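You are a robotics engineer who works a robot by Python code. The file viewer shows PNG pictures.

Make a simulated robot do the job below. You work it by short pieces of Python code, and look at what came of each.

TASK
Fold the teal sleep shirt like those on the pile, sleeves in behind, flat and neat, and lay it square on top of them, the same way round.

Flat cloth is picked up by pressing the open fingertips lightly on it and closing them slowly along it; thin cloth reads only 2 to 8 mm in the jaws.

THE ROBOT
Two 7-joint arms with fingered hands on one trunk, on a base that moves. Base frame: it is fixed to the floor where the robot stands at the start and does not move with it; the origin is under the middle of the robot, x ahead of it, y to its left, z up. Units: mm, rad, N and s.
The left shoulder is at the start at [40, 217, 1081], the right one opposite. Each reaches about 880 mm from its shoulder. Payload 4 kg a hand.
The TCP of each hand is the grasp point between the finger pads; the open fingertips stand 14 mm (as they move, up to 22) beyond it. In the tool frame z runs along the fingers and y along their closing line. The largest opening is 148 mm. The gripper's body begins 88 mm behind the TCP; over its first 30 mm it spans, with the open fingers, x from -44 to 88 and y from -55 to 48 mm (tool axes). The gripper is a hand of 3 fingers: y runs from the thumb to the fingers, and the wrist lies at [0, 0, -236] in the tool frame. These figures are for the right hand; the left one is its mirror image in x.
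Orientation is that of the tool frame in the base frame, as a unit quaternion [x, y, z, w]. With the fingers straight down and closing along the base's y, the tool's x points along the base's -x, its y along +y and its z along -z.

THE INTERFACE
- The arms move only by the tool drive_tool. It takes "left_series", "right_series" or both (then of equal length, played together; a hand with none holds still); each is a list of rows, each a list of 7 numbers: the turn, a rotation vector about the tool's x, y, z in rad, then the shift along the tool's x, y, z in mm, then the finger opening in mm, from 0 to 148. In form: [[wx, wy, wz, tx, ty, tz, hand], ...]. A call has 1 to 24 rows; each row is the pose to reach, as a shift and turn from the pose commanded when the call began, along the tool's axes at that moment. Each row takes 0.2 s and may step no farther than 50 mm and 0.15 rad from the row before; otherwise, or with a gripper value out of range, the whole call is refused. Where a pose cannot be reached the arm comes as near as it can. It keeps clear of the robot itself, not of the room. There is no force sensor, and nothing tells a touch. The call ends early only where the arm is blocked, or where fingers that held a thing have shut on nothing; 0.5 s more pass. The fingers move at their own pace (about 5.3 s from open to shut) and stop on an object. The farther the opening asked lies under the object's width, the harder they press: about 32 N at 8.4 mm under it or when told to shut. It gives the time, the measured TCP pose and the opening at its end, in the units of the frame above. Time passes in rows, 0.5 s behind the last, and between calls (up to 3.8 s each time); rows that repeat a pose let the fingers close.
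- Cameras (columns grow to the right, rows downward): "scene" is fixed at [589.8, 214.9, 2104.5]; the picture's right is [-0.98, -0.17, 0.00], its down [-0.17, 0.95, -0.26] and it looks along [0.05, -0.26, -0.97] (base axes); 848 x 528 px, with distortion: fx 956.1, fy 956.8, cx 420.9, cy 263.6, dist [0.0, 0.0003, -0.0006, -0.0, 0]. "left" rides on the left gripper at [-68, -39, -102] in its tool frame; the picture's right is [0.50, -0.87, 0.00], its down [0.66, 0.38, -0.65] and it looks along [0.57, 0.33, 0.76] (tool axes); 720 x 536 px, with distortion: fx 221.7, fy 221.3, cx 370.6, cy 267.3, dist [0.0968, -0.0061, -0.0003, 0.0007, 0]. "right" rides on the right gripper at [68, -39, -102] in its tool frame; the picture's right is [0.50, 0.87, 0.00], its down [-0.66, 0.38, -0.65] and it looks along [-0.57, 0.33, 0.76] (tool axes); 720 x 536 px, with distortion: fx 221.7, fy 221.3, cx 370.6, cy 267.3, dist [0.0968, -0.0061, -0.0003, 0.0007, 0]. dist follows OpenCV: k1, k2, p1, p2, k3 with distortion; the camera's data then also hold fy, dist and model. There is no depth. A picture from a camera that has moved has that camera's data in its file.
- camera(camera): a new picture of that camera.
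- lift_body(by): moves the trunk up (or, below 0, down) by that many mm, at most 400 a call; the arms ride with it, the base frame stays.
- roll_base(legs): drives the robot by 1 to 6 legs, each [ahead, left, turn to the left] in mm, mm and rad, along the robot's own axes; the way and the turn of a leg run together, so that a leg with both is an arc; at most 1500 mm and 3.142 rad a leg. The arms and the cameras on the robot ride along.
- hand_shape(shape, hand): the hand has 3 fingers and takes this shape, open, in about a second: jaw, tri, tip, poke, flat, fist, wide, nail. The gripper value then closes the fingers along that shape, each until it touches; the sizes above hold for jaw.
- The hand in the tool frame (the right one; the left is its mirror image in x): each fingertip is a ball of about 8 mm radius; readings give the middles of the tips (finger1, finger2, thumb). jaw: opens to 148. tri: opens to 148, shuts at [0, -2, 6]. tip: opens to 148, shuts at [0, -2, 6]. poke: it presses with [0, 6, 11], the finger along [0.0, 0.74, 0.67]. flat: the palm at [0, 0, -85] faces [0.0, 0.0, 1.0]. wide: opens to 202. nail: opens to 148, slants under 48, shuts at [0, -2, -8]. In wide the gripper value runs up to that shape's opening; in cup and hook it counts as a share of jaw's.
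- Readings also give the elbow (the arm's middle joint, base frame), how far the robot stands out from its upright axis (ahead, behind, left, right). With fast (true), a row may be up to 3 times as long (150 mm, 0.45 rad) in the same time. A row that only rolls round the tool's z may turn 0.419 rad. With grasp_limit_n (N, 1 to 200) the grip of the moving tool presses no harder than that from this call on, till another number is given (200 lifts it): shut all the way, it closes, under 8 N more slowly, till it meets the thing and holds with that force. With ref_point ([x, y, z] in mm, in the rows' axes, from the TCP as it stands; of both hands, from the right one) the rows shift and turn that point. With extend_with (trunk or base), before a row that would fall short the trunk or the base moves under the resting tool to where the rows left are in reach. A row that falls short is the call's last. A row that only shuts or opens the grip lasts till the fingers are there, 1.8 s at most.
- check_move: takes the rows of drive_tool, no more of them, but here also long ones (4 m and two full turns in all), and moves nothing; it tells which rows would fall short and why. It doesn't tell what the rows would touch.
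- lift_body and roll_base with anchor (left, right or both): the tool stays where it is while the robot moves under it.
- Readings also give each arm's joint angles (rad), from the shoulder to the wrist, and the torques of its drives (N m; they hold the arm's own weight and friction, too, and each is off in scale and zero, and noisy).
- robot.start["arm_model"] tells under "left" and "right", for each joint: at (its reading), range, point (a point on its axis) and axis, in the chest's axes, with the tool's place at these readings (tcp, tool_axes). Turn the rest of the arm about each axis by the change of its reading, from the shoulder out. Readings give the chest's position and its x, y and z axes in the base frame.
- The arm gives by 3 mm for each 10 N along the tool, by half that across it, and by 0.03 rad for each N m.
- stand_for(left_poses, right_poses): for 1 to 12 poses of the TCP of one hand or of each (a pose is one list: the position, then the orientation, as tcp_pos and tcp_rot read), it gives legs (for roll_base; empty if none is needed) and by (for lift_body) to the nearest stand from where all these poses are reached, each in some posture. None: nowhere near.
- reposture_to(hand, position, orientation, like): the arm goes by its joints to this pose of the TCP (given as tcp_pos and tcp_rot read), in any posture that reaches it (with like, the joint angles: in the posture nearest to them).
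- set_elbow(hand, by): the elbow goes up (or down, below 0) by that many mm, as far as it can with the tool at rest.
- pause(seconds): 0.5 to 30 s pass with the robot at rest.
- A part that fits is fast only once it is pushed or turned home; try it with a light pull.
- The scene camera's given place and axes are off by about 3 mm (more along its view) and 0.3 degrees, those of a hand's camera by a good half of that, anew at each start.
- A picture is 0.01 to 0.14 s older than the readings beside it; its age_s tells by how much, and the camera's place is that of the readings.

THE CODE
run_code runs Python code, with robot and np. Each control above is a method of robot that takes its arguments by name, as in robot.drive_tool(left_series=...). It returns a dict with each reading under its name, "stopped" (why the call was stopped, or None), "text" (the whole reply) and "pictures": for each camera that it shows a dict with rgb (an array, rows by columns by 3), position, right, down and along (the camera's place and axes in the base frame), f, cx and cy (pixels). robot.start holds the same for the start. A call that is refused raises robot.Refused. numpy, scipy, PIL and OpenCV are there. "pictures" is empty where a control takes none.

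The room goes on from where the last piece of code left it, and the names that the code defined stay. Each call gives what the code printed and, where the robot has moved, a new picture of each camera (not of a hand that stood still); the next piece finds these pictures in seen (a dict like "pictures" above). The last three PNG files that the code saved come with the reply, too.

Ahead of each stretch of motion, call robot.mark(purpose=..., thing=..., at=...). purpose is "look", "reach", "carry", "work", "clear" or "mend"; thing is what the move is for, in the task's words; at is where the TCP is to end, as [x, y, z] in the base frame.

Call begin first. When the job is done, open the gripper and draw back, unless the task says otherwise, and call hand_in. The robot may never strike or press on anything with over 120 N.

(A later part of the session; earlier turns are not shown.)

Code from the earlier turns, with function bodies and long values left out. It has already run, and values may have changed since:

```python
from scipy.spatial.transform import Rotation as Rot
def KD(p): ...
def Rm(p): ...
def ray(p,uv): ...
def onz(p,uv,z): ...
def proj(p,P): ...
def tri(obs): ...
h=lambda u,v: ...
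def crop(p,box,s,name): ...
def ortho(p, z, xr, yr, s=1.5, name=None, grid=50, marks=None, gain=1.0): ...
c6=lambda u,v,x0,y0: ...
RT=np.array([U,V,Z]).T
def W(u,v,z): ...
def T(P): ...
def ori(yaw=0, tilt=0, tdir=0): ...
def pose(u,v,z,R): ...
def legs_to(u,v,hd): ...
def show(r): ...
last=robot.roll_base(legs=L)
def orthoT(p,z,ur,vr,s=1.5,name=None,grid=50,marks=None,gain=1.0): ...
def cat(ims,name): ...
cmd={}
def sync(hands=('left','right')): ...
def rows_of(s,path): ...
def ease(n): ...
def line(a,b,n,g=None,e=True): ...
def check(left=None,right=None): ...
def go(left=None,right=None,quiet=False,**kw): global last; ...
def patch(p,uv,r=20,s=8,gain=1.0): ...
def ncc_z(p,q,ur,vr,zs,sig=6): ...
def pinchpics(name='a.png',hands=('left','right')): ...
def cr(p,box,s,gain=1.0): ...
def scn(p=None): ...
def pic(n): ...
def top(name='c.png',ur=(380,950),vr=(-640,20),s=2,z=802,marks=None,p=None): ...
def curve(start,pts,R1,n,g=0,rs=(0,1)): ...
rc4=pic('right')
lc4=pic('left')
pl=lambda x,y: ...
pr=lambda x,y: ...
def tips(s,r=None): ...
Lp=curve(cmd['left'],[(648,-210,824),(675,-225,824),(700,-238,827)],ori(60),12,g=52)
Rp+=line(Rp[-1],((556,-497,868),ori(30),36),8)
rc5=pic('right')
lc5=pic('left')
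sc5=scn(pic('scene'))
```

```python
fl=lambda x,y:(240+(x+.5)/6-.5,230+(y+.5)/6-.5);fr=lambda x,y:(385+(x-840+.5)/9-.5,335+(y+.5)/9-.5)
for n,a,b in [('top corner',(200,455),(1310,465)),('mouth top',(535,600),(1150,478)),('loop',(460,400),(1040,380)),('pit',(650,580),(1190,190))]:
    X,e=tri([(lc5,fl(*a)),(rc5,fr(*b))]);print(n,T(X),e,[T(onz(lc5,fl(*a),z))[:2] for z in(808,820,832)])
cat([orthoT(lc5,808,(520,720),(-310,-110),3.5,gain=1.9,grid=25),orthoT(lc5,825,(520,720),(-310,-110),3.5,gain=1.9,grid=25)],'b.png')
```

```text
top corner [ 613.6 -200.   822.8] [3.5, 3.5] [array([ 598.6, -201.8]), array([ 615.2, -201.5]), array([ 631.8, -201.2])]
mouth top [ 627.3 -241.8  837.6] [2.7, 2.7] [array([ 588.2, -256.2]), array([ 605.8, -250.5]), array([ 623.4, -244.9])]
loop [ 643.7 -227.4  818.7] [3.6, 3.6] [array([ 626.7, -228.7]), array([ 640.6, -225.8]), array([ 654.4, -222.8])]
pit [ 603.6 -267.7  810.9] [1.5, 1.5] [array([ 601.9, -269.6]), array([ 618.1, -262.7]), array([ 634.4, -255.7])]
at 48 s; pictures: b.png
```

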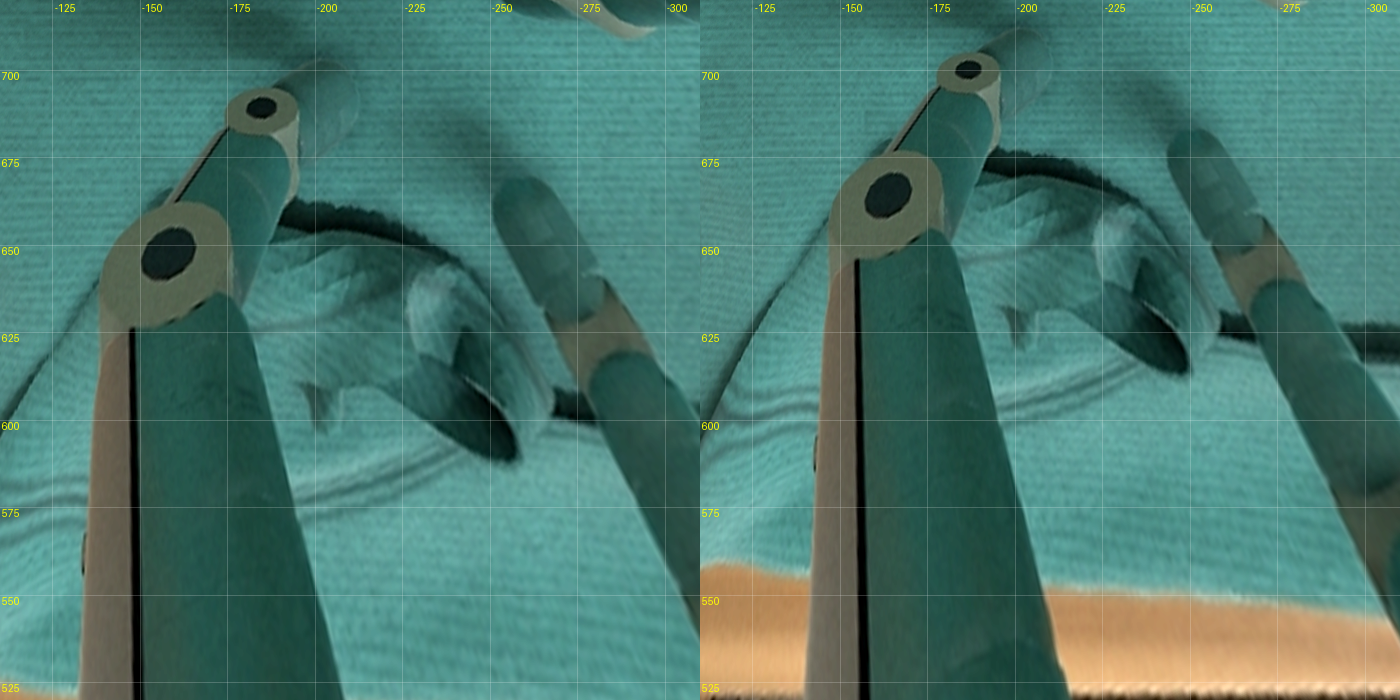

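```python
def tipsT(R,g):
    r=8+g/2;return np.array([RT.T@R.apply(t) for t in([.866*r,.5*r,6],[-.866*r,.5*r,6],[0,-r,6])])
RL=ori(75,22,-15)
off=tipsT(RL,42)[:2].mean(0)
Lstart=np.array([586,-213,813.5])-off;print(Lstart,tipsT(RL,42)+Lstart)
Lp=curve(cmd['left'],[(690,-235,856),(640,-224,872),(598,-216,858),tuple(Lstart)],RL,17,g=42,rs=(0.05,.8))
Rp=line(cmd['right'],((568,-520,858),ori(120),56),12);Rp+=line(Rp[-1],((568,-520,824),ori(120),56),5)
robot.mark(purpose='mend',thing='turned-back cuff and crumpled hem corner',at=list(map(float,W(568,-520,824))))
check(Lp,Rp);go(Lp,Rp);pinchpics();print(tips('left'),tips('right'))
```

```text
[ 596.8 -215.9  824.5] [[ 579.5 -237.3  813.5]
 [ 592.5 -188.7  813.5]
 [ 625.  -223.4  829.8]]
every row is in reach
left fingertips at the last pose, as now bent (base frame): [[619.0, 32.0, 813.0], [624.0, -27.0, 813.0], [668.0, 7.0, 832.0]]
right fingertips at the last pose, as now bent (base frame): [[722.0, -315.0, 819.0], [688.0, -287.0, 818.0], [730.0, -271.0, 818.0]]
Traceback (most recent call last):
  File "code31", line 10, in <module>
    check(Lp,Rp);go(Lp,Rp);pinchpics();print(tips('left'),tips('right'))
                 ~~^^^^^^^
  File "code8", line 28, in go
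    last=robot.drive_tool(**kw)
Refused: row 5 steps farther than a row can; nothing moved
at 48 s; pictures: scene
```

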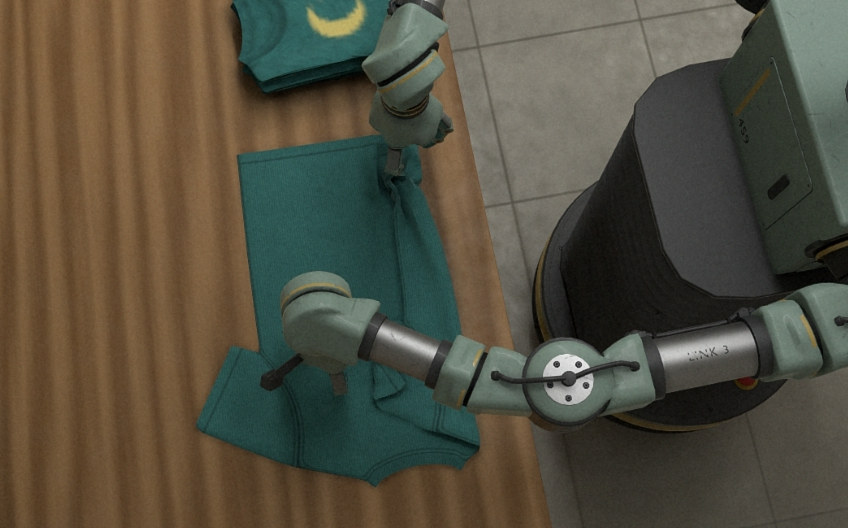

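```python
Lstart=np.array([578,-211,813.5])-off
Lp=curve(cmd['left'],[(690,-235,856),(640,-224,872),(592,-215,858),tuple(Lstart)],RL,19,g=42,rs=(0.05,.8))
Rp=line(cmd['right'],((568,-520,858),ori(120),56),15);Rp+=line(Rp[-1],((568,-520,824),ori(120),56),4)
go(Lp,Rp);pinchpics();print(tips('left'),tips('right'))
```

```text
stopped None t 53.6 base [  40.6 -345.3] 20.3 chest z 1081.4
left tcp [ 588.7 -213.7  824.6] gap 42.3 tips [[-24.6, 15.4, 6.1], [25.3, 15.0, 4.8], [0.1, -28.9, 6.1]] 
   q [1.381, 0.635, -1.424, 1.913, -2.566, 1.737, 0.468] tq [23.61, -0.03, 9.72, 0.54, -0.19, -0.38, -0.3] elbow [ 386.2   64.  1028. ]
right tcp [ 567.9 -520.4  824.2] gap 53.6 tips [[30.8, 18.5, 5.9], [-30.3, 18.3, 6.3], [-0.4, -36.6, 6.1]] 
   q [1.684, 0.588, -1.81, 1.646, -1.997, 1.663, 0.016] tq [14.69, -3.53, 4.49, 0.24, -0.16, -0.15, -0.07] elbow [ 398. -740. 1111.]
left meas-cmd [-0.1  0.2  0.1] rot err 0.007
right meas-cmd [-0.1 -0.4  0.2] rot err 0.003
[[ 583.6 -186.8  813.3]
 [ 570.3 -234.9  814.5]
 [ 616.7 -221.5  829.7]] [[ 567.3 -556.3  818.4]
 [ 537.  -503.3  817.8]
 [ 599.5 -501.7  818.1]]
at 54 s; pictures: scene, right, left, a.png
```

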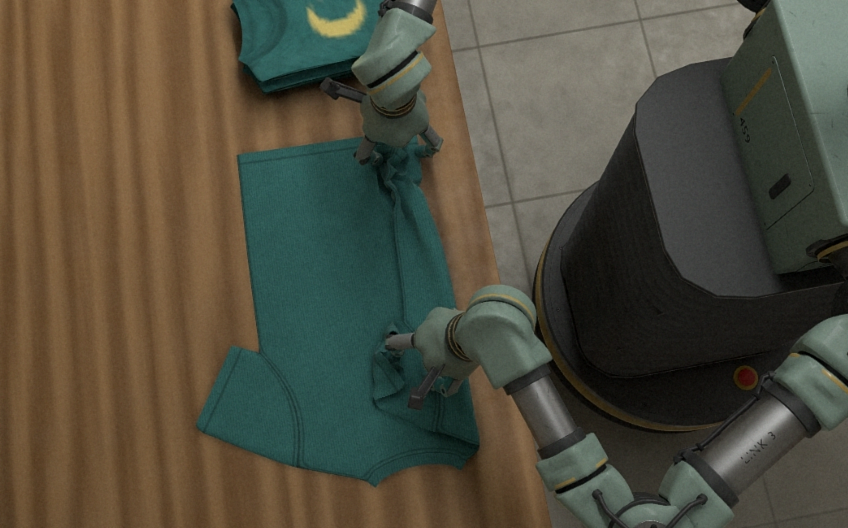

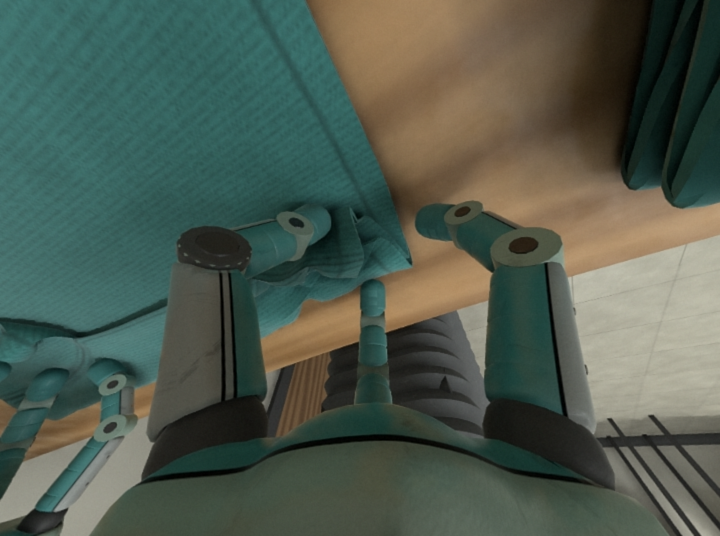

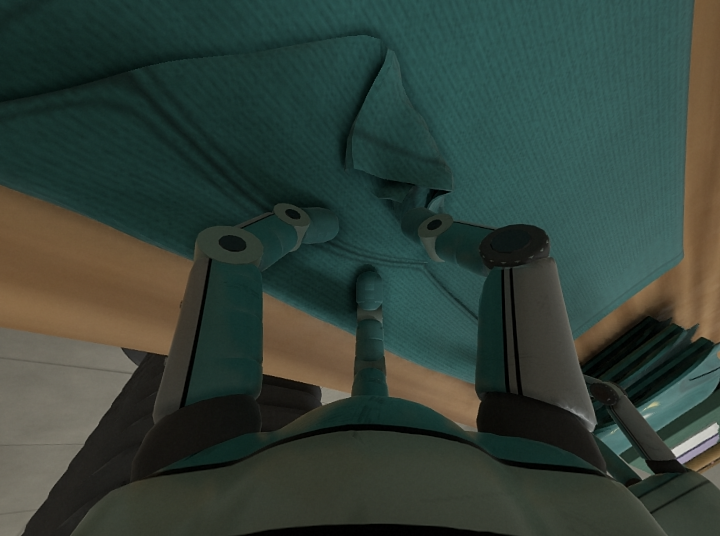

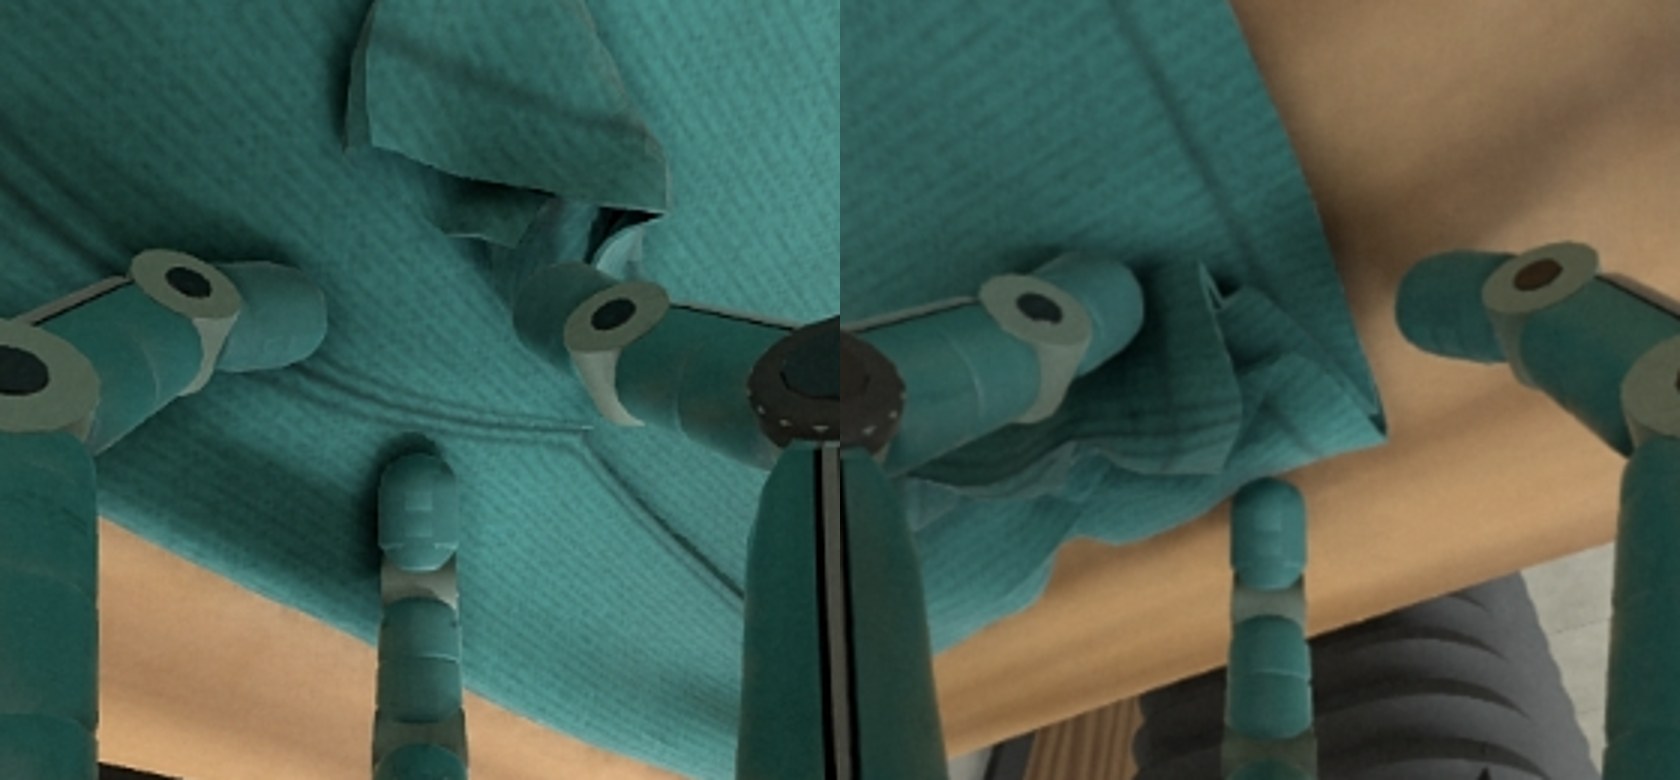

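```python
Lp=[]
for t in ease(14):
    g=42+16*t;m=np.array([578+116*t,-211-27*t,813.7+2.5*np.sin(np.pi*min(1,t*1.6))])
    Lp.append((m-tipsT(RL,g)[:2].mean(0),RL,42 if t<.3 else g))
Rp=line(cmd['right'],((568,-507,825),ori(120),44),3,e=False);Rp+=line(Rp[-1],((568,-497,826),ori(120),0),9,e=False);Rp+=Rp[-1:]*2
go(Lp,Rp,grasp_limit_n=6);pinchpics();top(ur=(430,820))
```

```text
stopped None t 56.9 base [  40.6 -345.3] 20.3 chest z 1081.4
left tcp [ 708.4 -242.   827. ] gap 56.2 tips [[-31.6, 17.1, 5.4], [32.6, 18.7, 5.8], [0.4, -36.8, 5.6]] 
   q [1.421, 0.389, -1.403, 1.321, -2.447, 1.593, 0.192] tq [29.26, -0.41, 9.22, 1.05, -0.24, -0.41, -0.25] elbow [ 425.3  -17.6 1035. ]
right tcp [ 568.2 -497.2  826.3] gap 16.2 tips [[7.5, 4.9, 2.7], [-7.8, 5.7, 2.9], [0.4, -13.0, 3.9]] 
   q [1.682, 0.538, -1.799, 1.635, -1.997, 1.67, 0.052] tq [15.0, -3.34, 4.33, 0.54, -0.18, -0.19, -0.09] elbow [ 407.  -724.2 1112. ]
left meas-cmd [ 0.  -0.2  0.8] rot err 0.007
right meas-cmd [ 0.2 -0.2  0.3] rot err 0.003
at 57 s; pictures: scene, right, left, a.png, c.png
```

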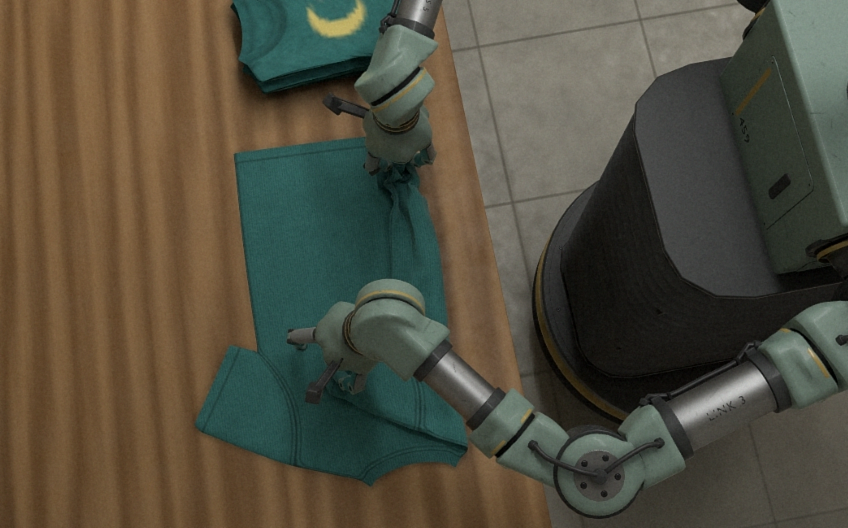

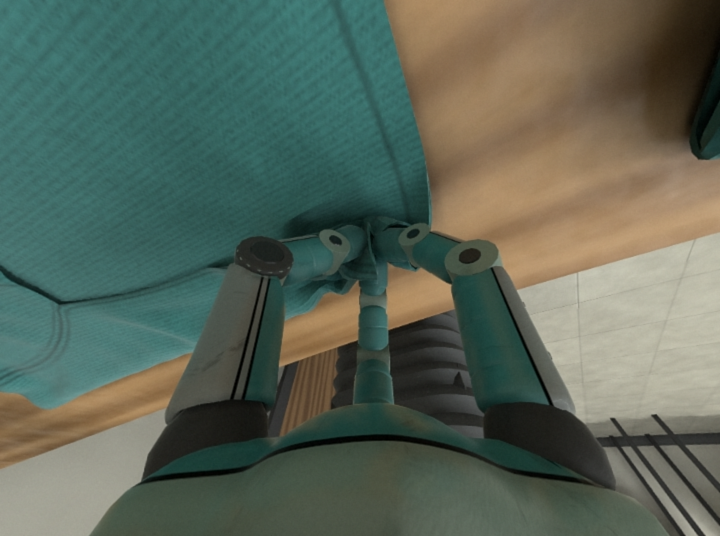

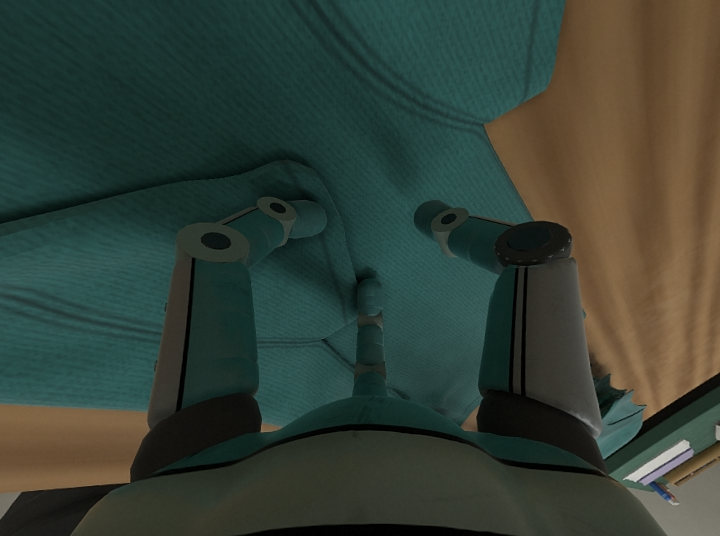

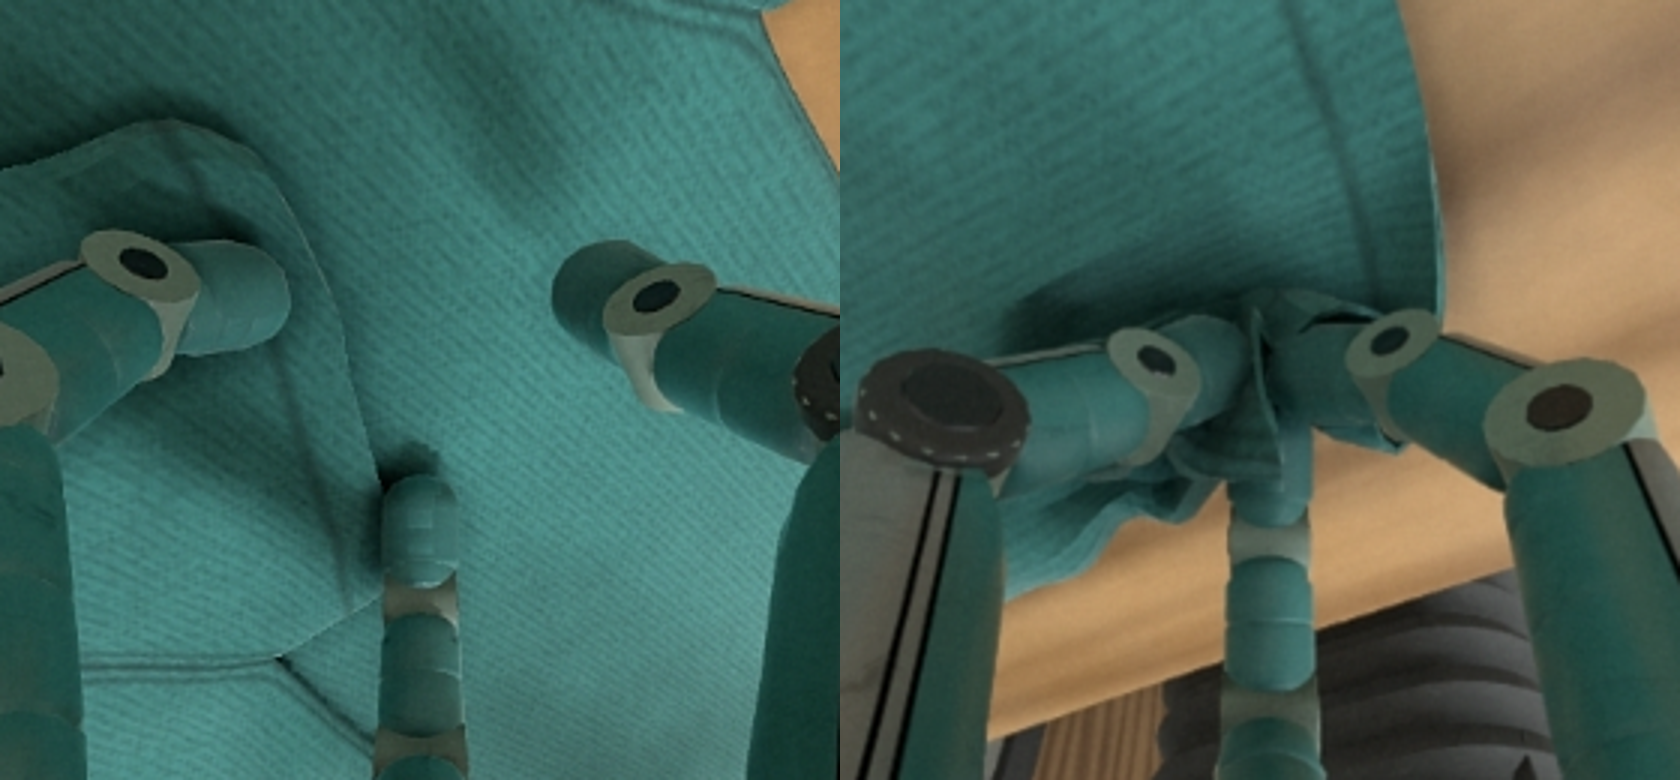

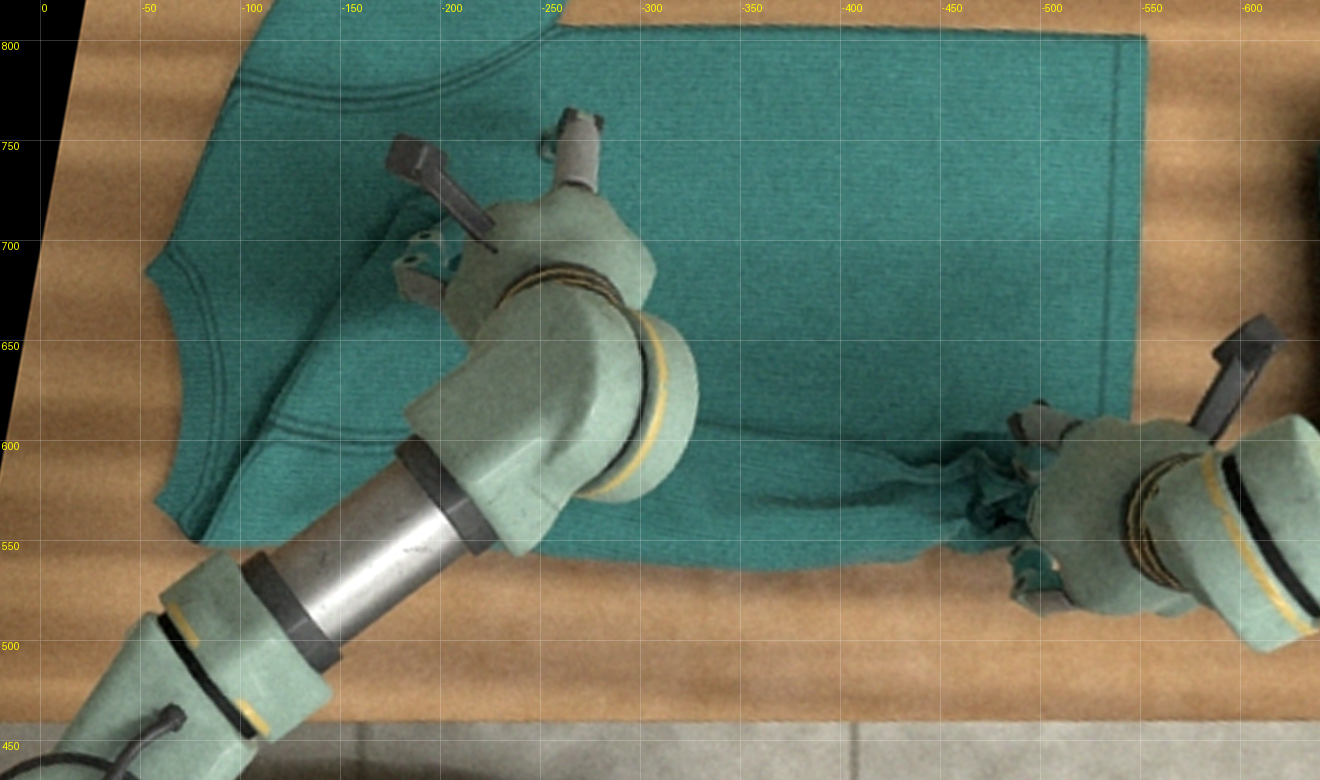

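```python
RL2=ori(90,22,0);off2=tipsT(RL2,58)[:2].mean(0)
Lp=curve(cmd['left'],[(712,-243,842),(680,-215,860),tuple(np.array([600,-170,840])-off2)],RL2,17,g=58)
Rp=curve(cmd['right'],[(568,-518,843),(560,-537,851),(522,-533,856),(492,-523,843),(482,-519,833)],ori(120,22,0),17,rs=(.3,1))
robot.mark(purpose='mend',thing='hem corner: pull out the pleats and refold',at=list(map(float,W(584,-533,830))))
check(Lp,Rp);go(Lp,Rp);pinchpics();top(ur=(430,820))
```

```text
every row is in reach
left fingertips at the last pose, as now bent (base frame): [[611.0, 79.0, 841.0], [633.0, 19.0, 841.0], [670.0, 66.0, 861.0]]
right fingertips at the last pose, as now bent (base frame): [[636.0, -328.0, 830.0], [625.0, -318.0, 827.0], [641.0, -310.0, 833.0]]
stopped None t 60.8 base [  40.6 -345.3] 20.3 chest z 1081.4
left tcp [ 615.3 -169.9  852.9] gap 56.2 tips [[-31.6, 17.1, 5.4], [32.6, 18.7, 5.8], [0.4, -36.8, 5.6]] 
   q [1.456, 0.661, -1.433, 1.836, -2.573, 1.817, 0.588] tq [24.81, 0.49, 9.86, 0.79, -0.17, -0.19, -0.29] elbow [ 383.9   72.3 1051. ]
right tcp [ 482.4 -519.5  832.9] gap 12.4 tips [[7.3, 3.8, 3.6], [-7.8, 5.7, 2.9], [-0.8, -11.6, 4.8]] 
   q [1.698, 0.756, -1.845, 2.347, -2.536, 1.674, 0.63] tq [11.59, -4.11, 3.67, 1.25, -0.44, -0.25, -0.06] elbow [ 364.  -791.5 1110. ]
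left meas-cmd [0.4 0.1 0.4] rot err 0.007
right meas-cmd [ 0.4 -0.5 -0.1] rot err 0.004
at 61 s; pictures: scene, right, left, a.png, c.png
```

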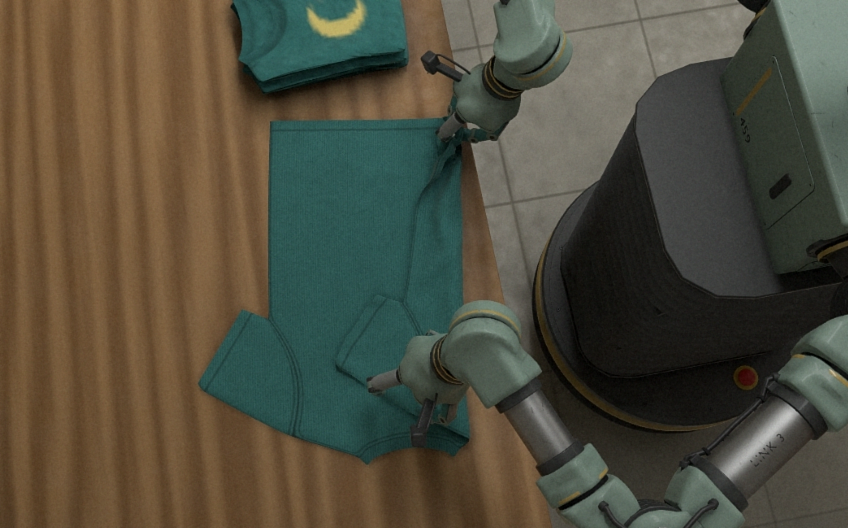

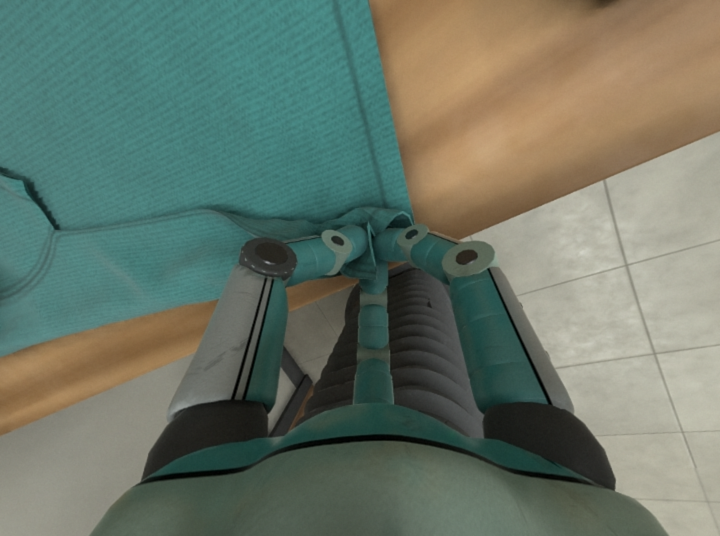

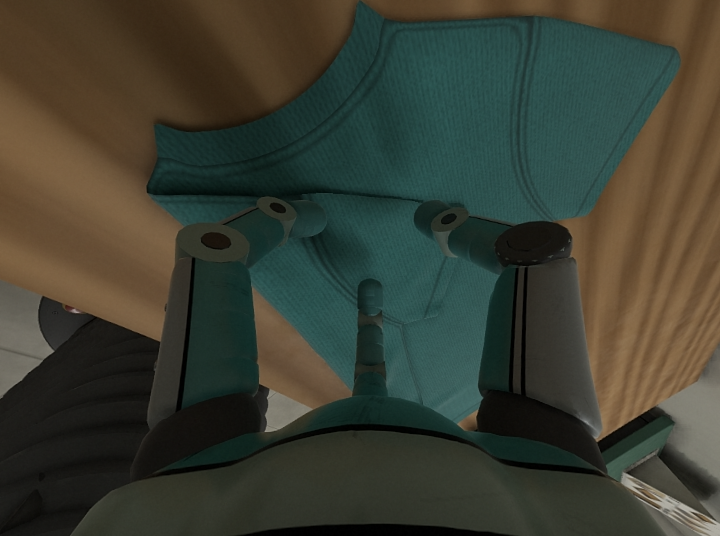

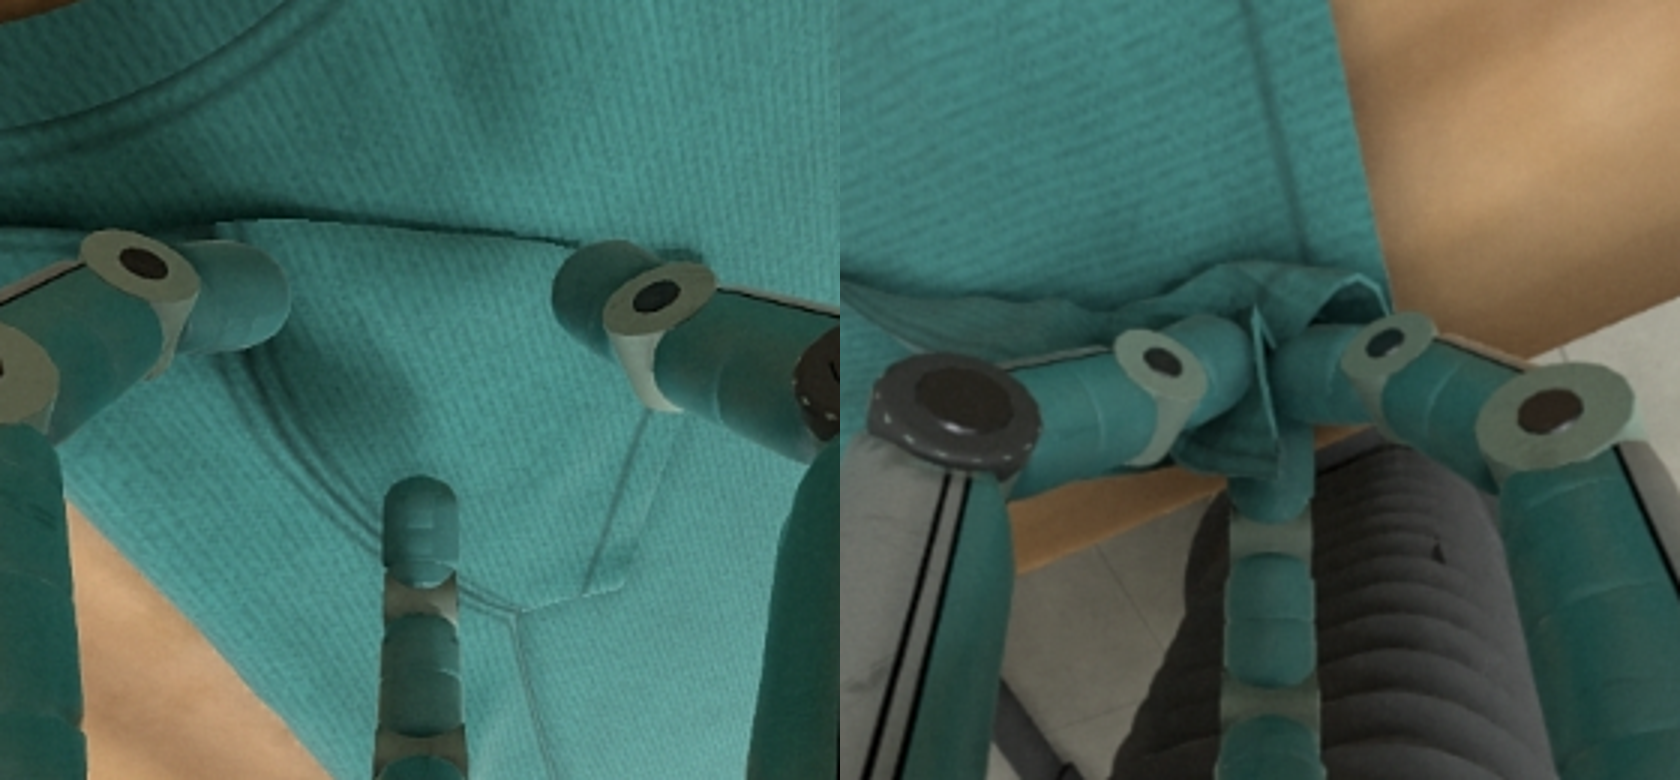

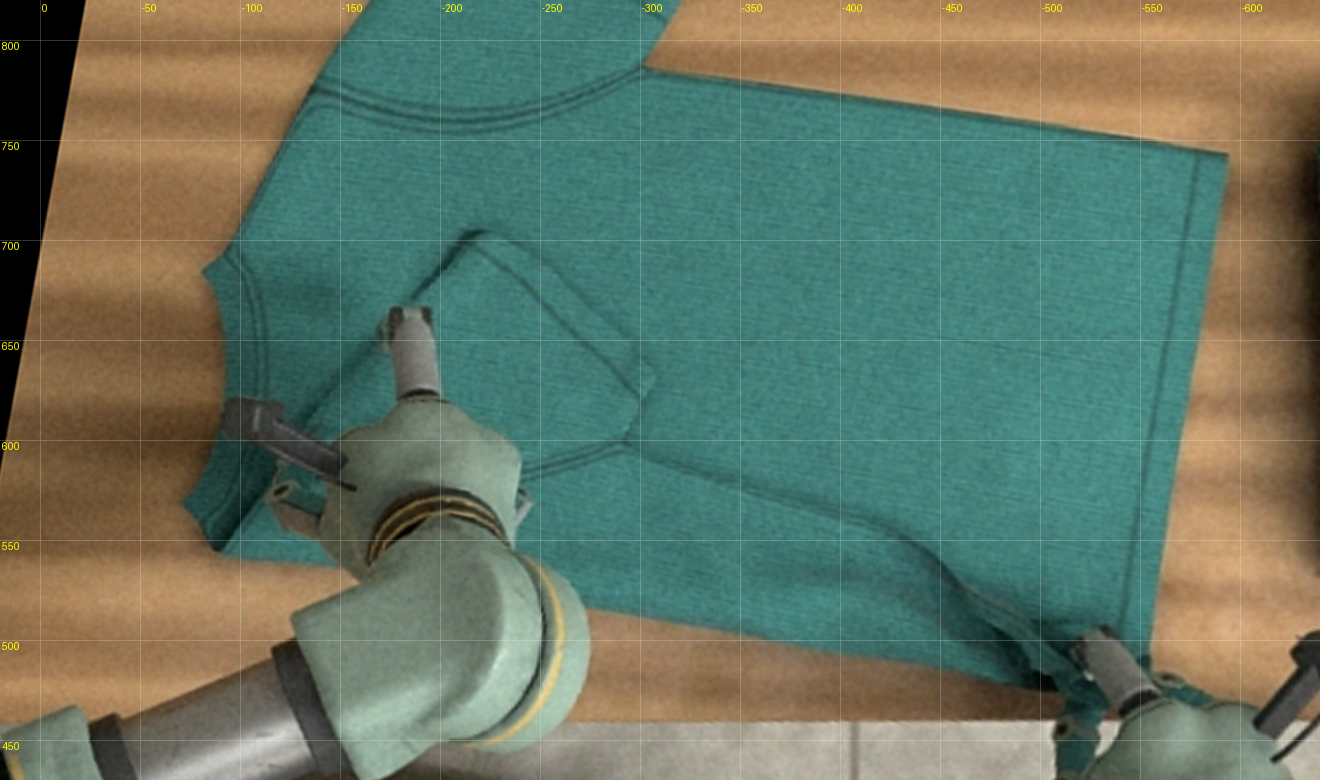

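```python
RL3=ori(82,22,-8);off3=tipsT(RL3,58)[:2].mean(0)
Lp=line(cmd['left'],(np.array([590,-178,813.2])-off3,RL3,58),5);Lp+=line(Lp[-1],(np.array([560,-174,813.0])-off3,RL3,58),6)
Lp+=line(Lp[-1],(np.array([560,-174,845])-off3,RL3,58),3)
Rp=curve(cmd['right'],[(495,-528,840),(515,-538,839),(530,-543,833)],ori(112,30,172),14)
check(Lp,Rp);go(Lp,Rp);pinchpics();top(ur=(430,820))
```

```text
every row is in reach
left fingertips at the last pose, as now bent (base frame): [[579.0, 62.0, 846.0], [593.0, 0.0, 846.0], [636.0, 42.0, 866.0]]
right fingertips at the last pose, as now bent (base frame): [[686.0, -334.0, 830.0], [676.0, -323.0, 835.0], [691.0, -318.0, 824.0]]
stopped None t 64.2 base [  40.6 -345.3] 20.3 chest z 1081.4
left tcp [ 575.  -176.2  858. ] gap 56.3 tips [[-30.9, 18.6, 5.6], [32.1, 19.2, 5.9], [0.4, -36.8, 5.6]] 
   q [1.459, 0.721, -1.428, 2.002, -2.543, 1.819, 0.553] tq [23.88, -0.1, 9.88, 0.44, -0.15, -0.14, -0.24] elbow [ 371.6   90.7 1054. ]
right tcp [ 530.5 -542.1  833.6] gap 12.2 tips [[8.0, 4.7, 3.5], [-7.7, 4.5, 3.9], [-0.4, -11.6, 4.3]] 
   q [1.672, 0.487, -1.925, 1.218, -1.696, 2.063, -0.419] tq [15.55, -3.38, 3.59, 0.13, 0.02, 0.07, -0.06] elbow [ 414.2 -707.7 1106. ]
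left meas-cmd [ 0.2 -0.1  0.5] rot err 0.005
right meas-cmd [0.5 0.9 0.6] rot err 0.004
at 64 s; pictures: scene, right, left, a.png, c.png
```

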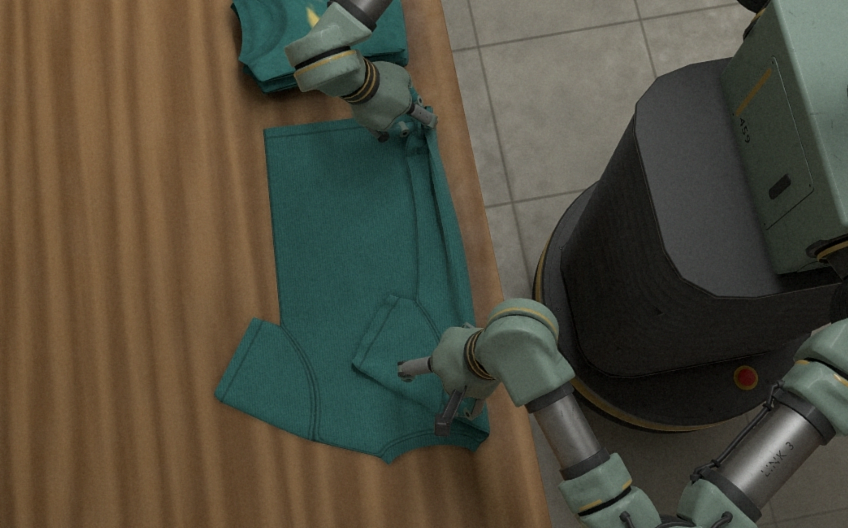

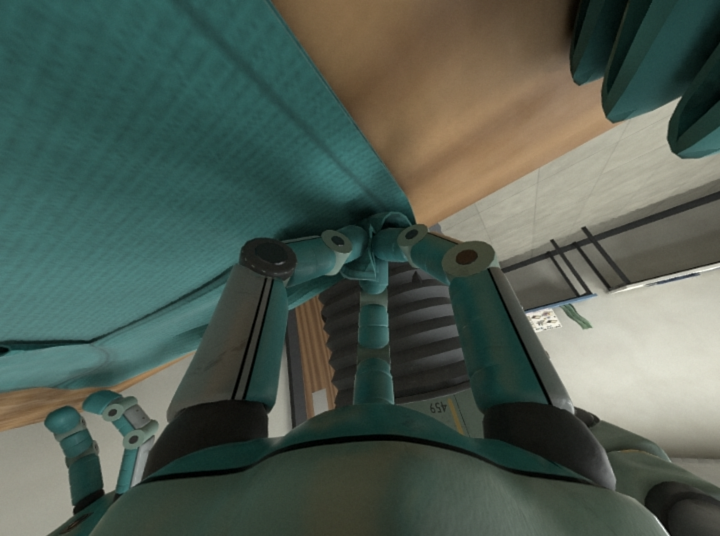

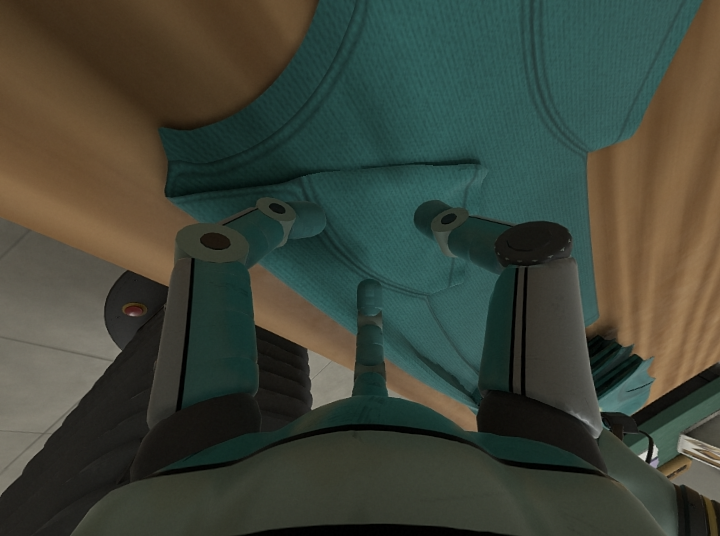

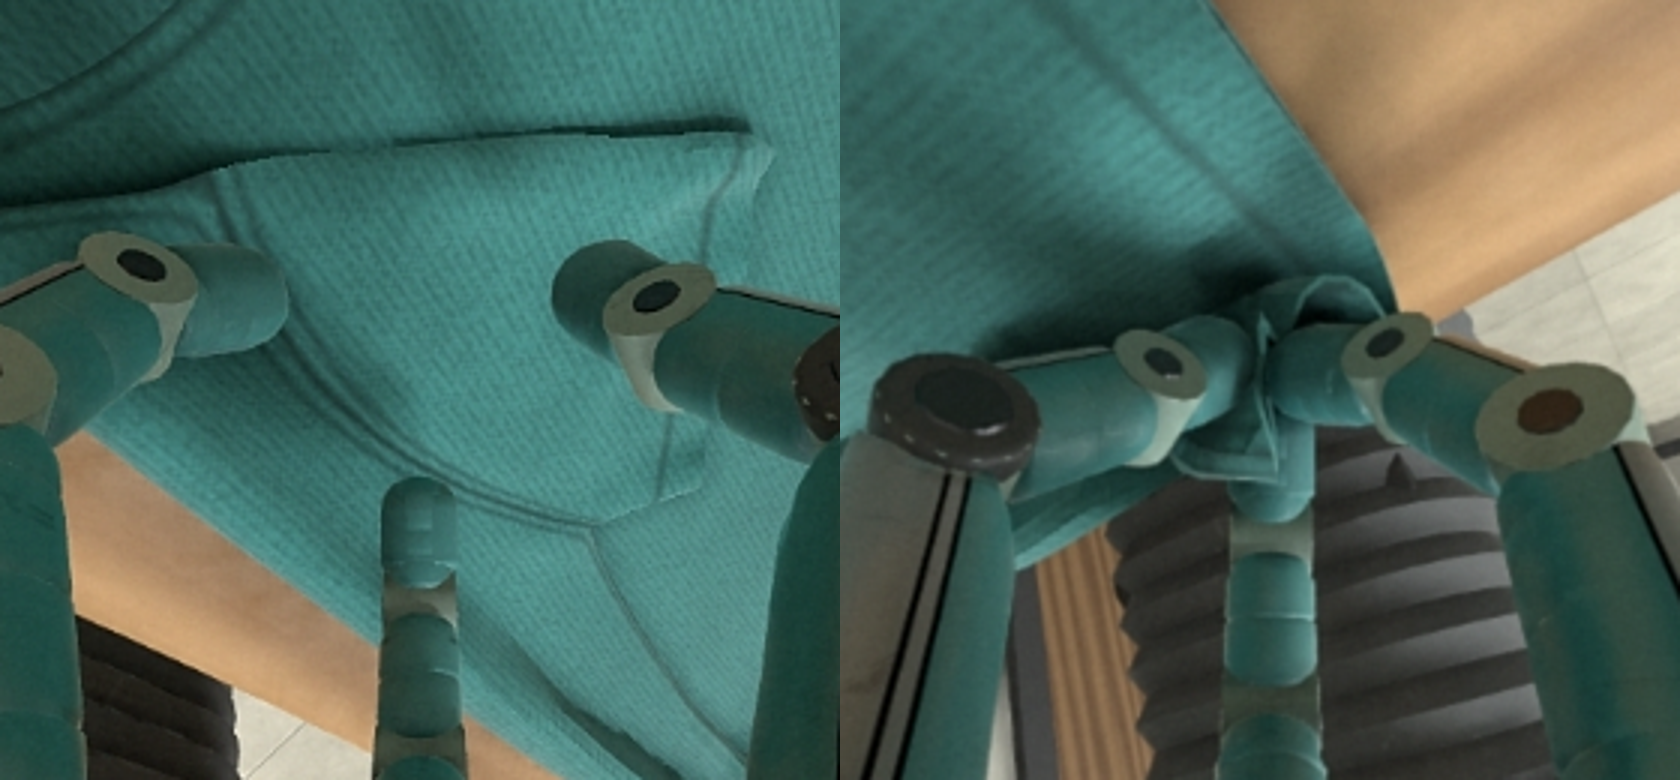

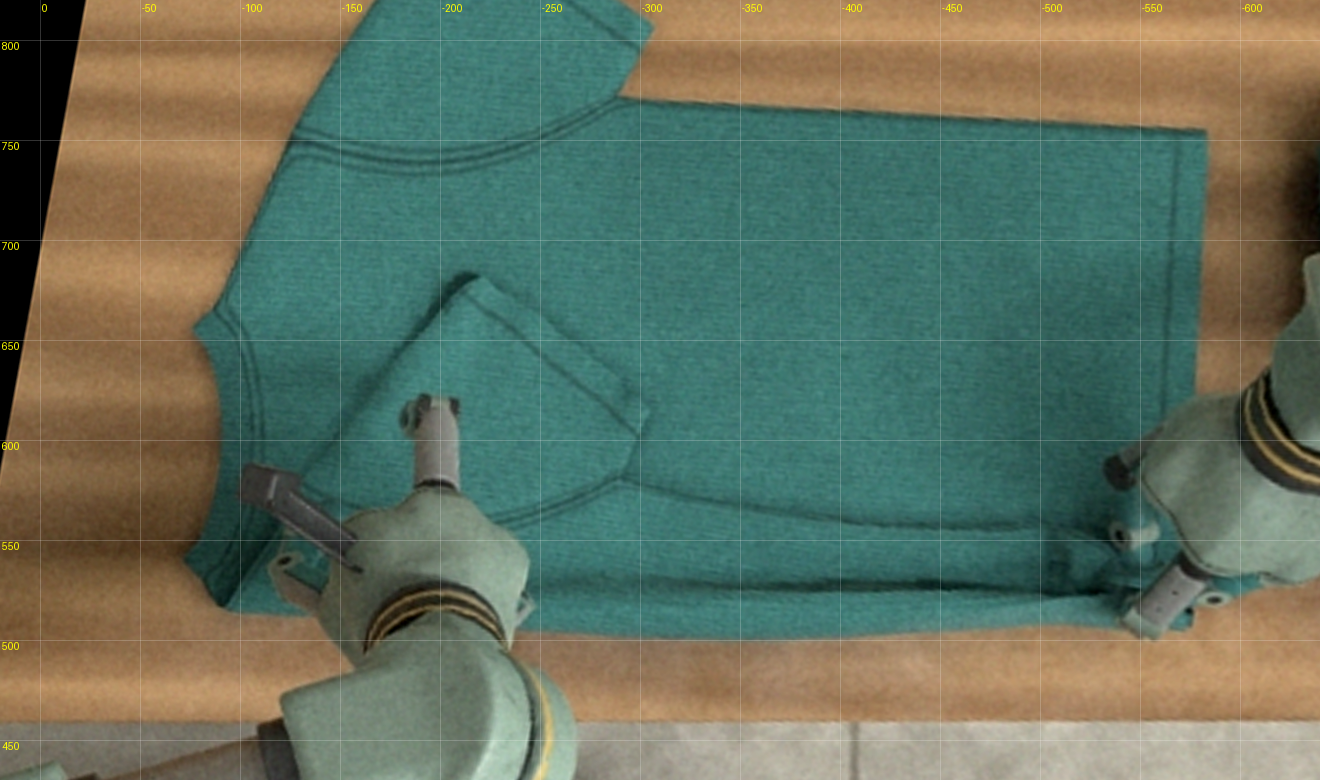

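```python
Rp=line(cmd['right'],((506,-540,823),ori(114,6,172),0),6,g=0)
Rp+=line((Rp[-1][0],Rp[-1][1],12),((510,-542,824),ori(114),40),5,e=False)
Rp+=line(Rp[-1],((516,-545,866),ori(114),40),5)
go(None,Rp);rc6=pic('right');cat([cr(rc6,(250,130,490,330),5,1.25)],'a.png');top(ur=(430,820))
```

```text
stopped None t 67.9 base [  40.6 -345.3] 20.3 chest z 1081.4
left tcp [ 574.9 -176.2  857.8] gap 56.3 tips [[-30.9, 18.6, 5.6], [32.1, 19.2, 5.9], [0.4, -36.8, 5.6]] 
   q [1.459, 0.721, -1.428, 1.998, -2.541, 1.817, 0.553] tq [23.16, 0.12, 9.67, 0.36, -0.27, -0.25, -0.26] elbow [ 371.6   90.7 1054. ]
right tcp [ 516.1 -545.   865.9] gap 39.8 tips [[23.8, 13.7, 6.7], [-23.5, 13.5, 5.9], [0.5, -27.9, 6.3]] 
   q [1.775, 0.724, -1.789, 1.883, -1.991, 1.742, 0.18] tq [13.47, -4.66, 4.35, 0.02, -0.11, -0.09, -0.12] elbow [ 367.5 -782.1 1135. ]
left meas-cmd [ 0.1 -0.1  0.3] rot err 0.005
right meas-cmd [ 0.1  0.  -0.1] rot err 0.003
at 68 s; pictures: scene, right, a.png, c.png
```

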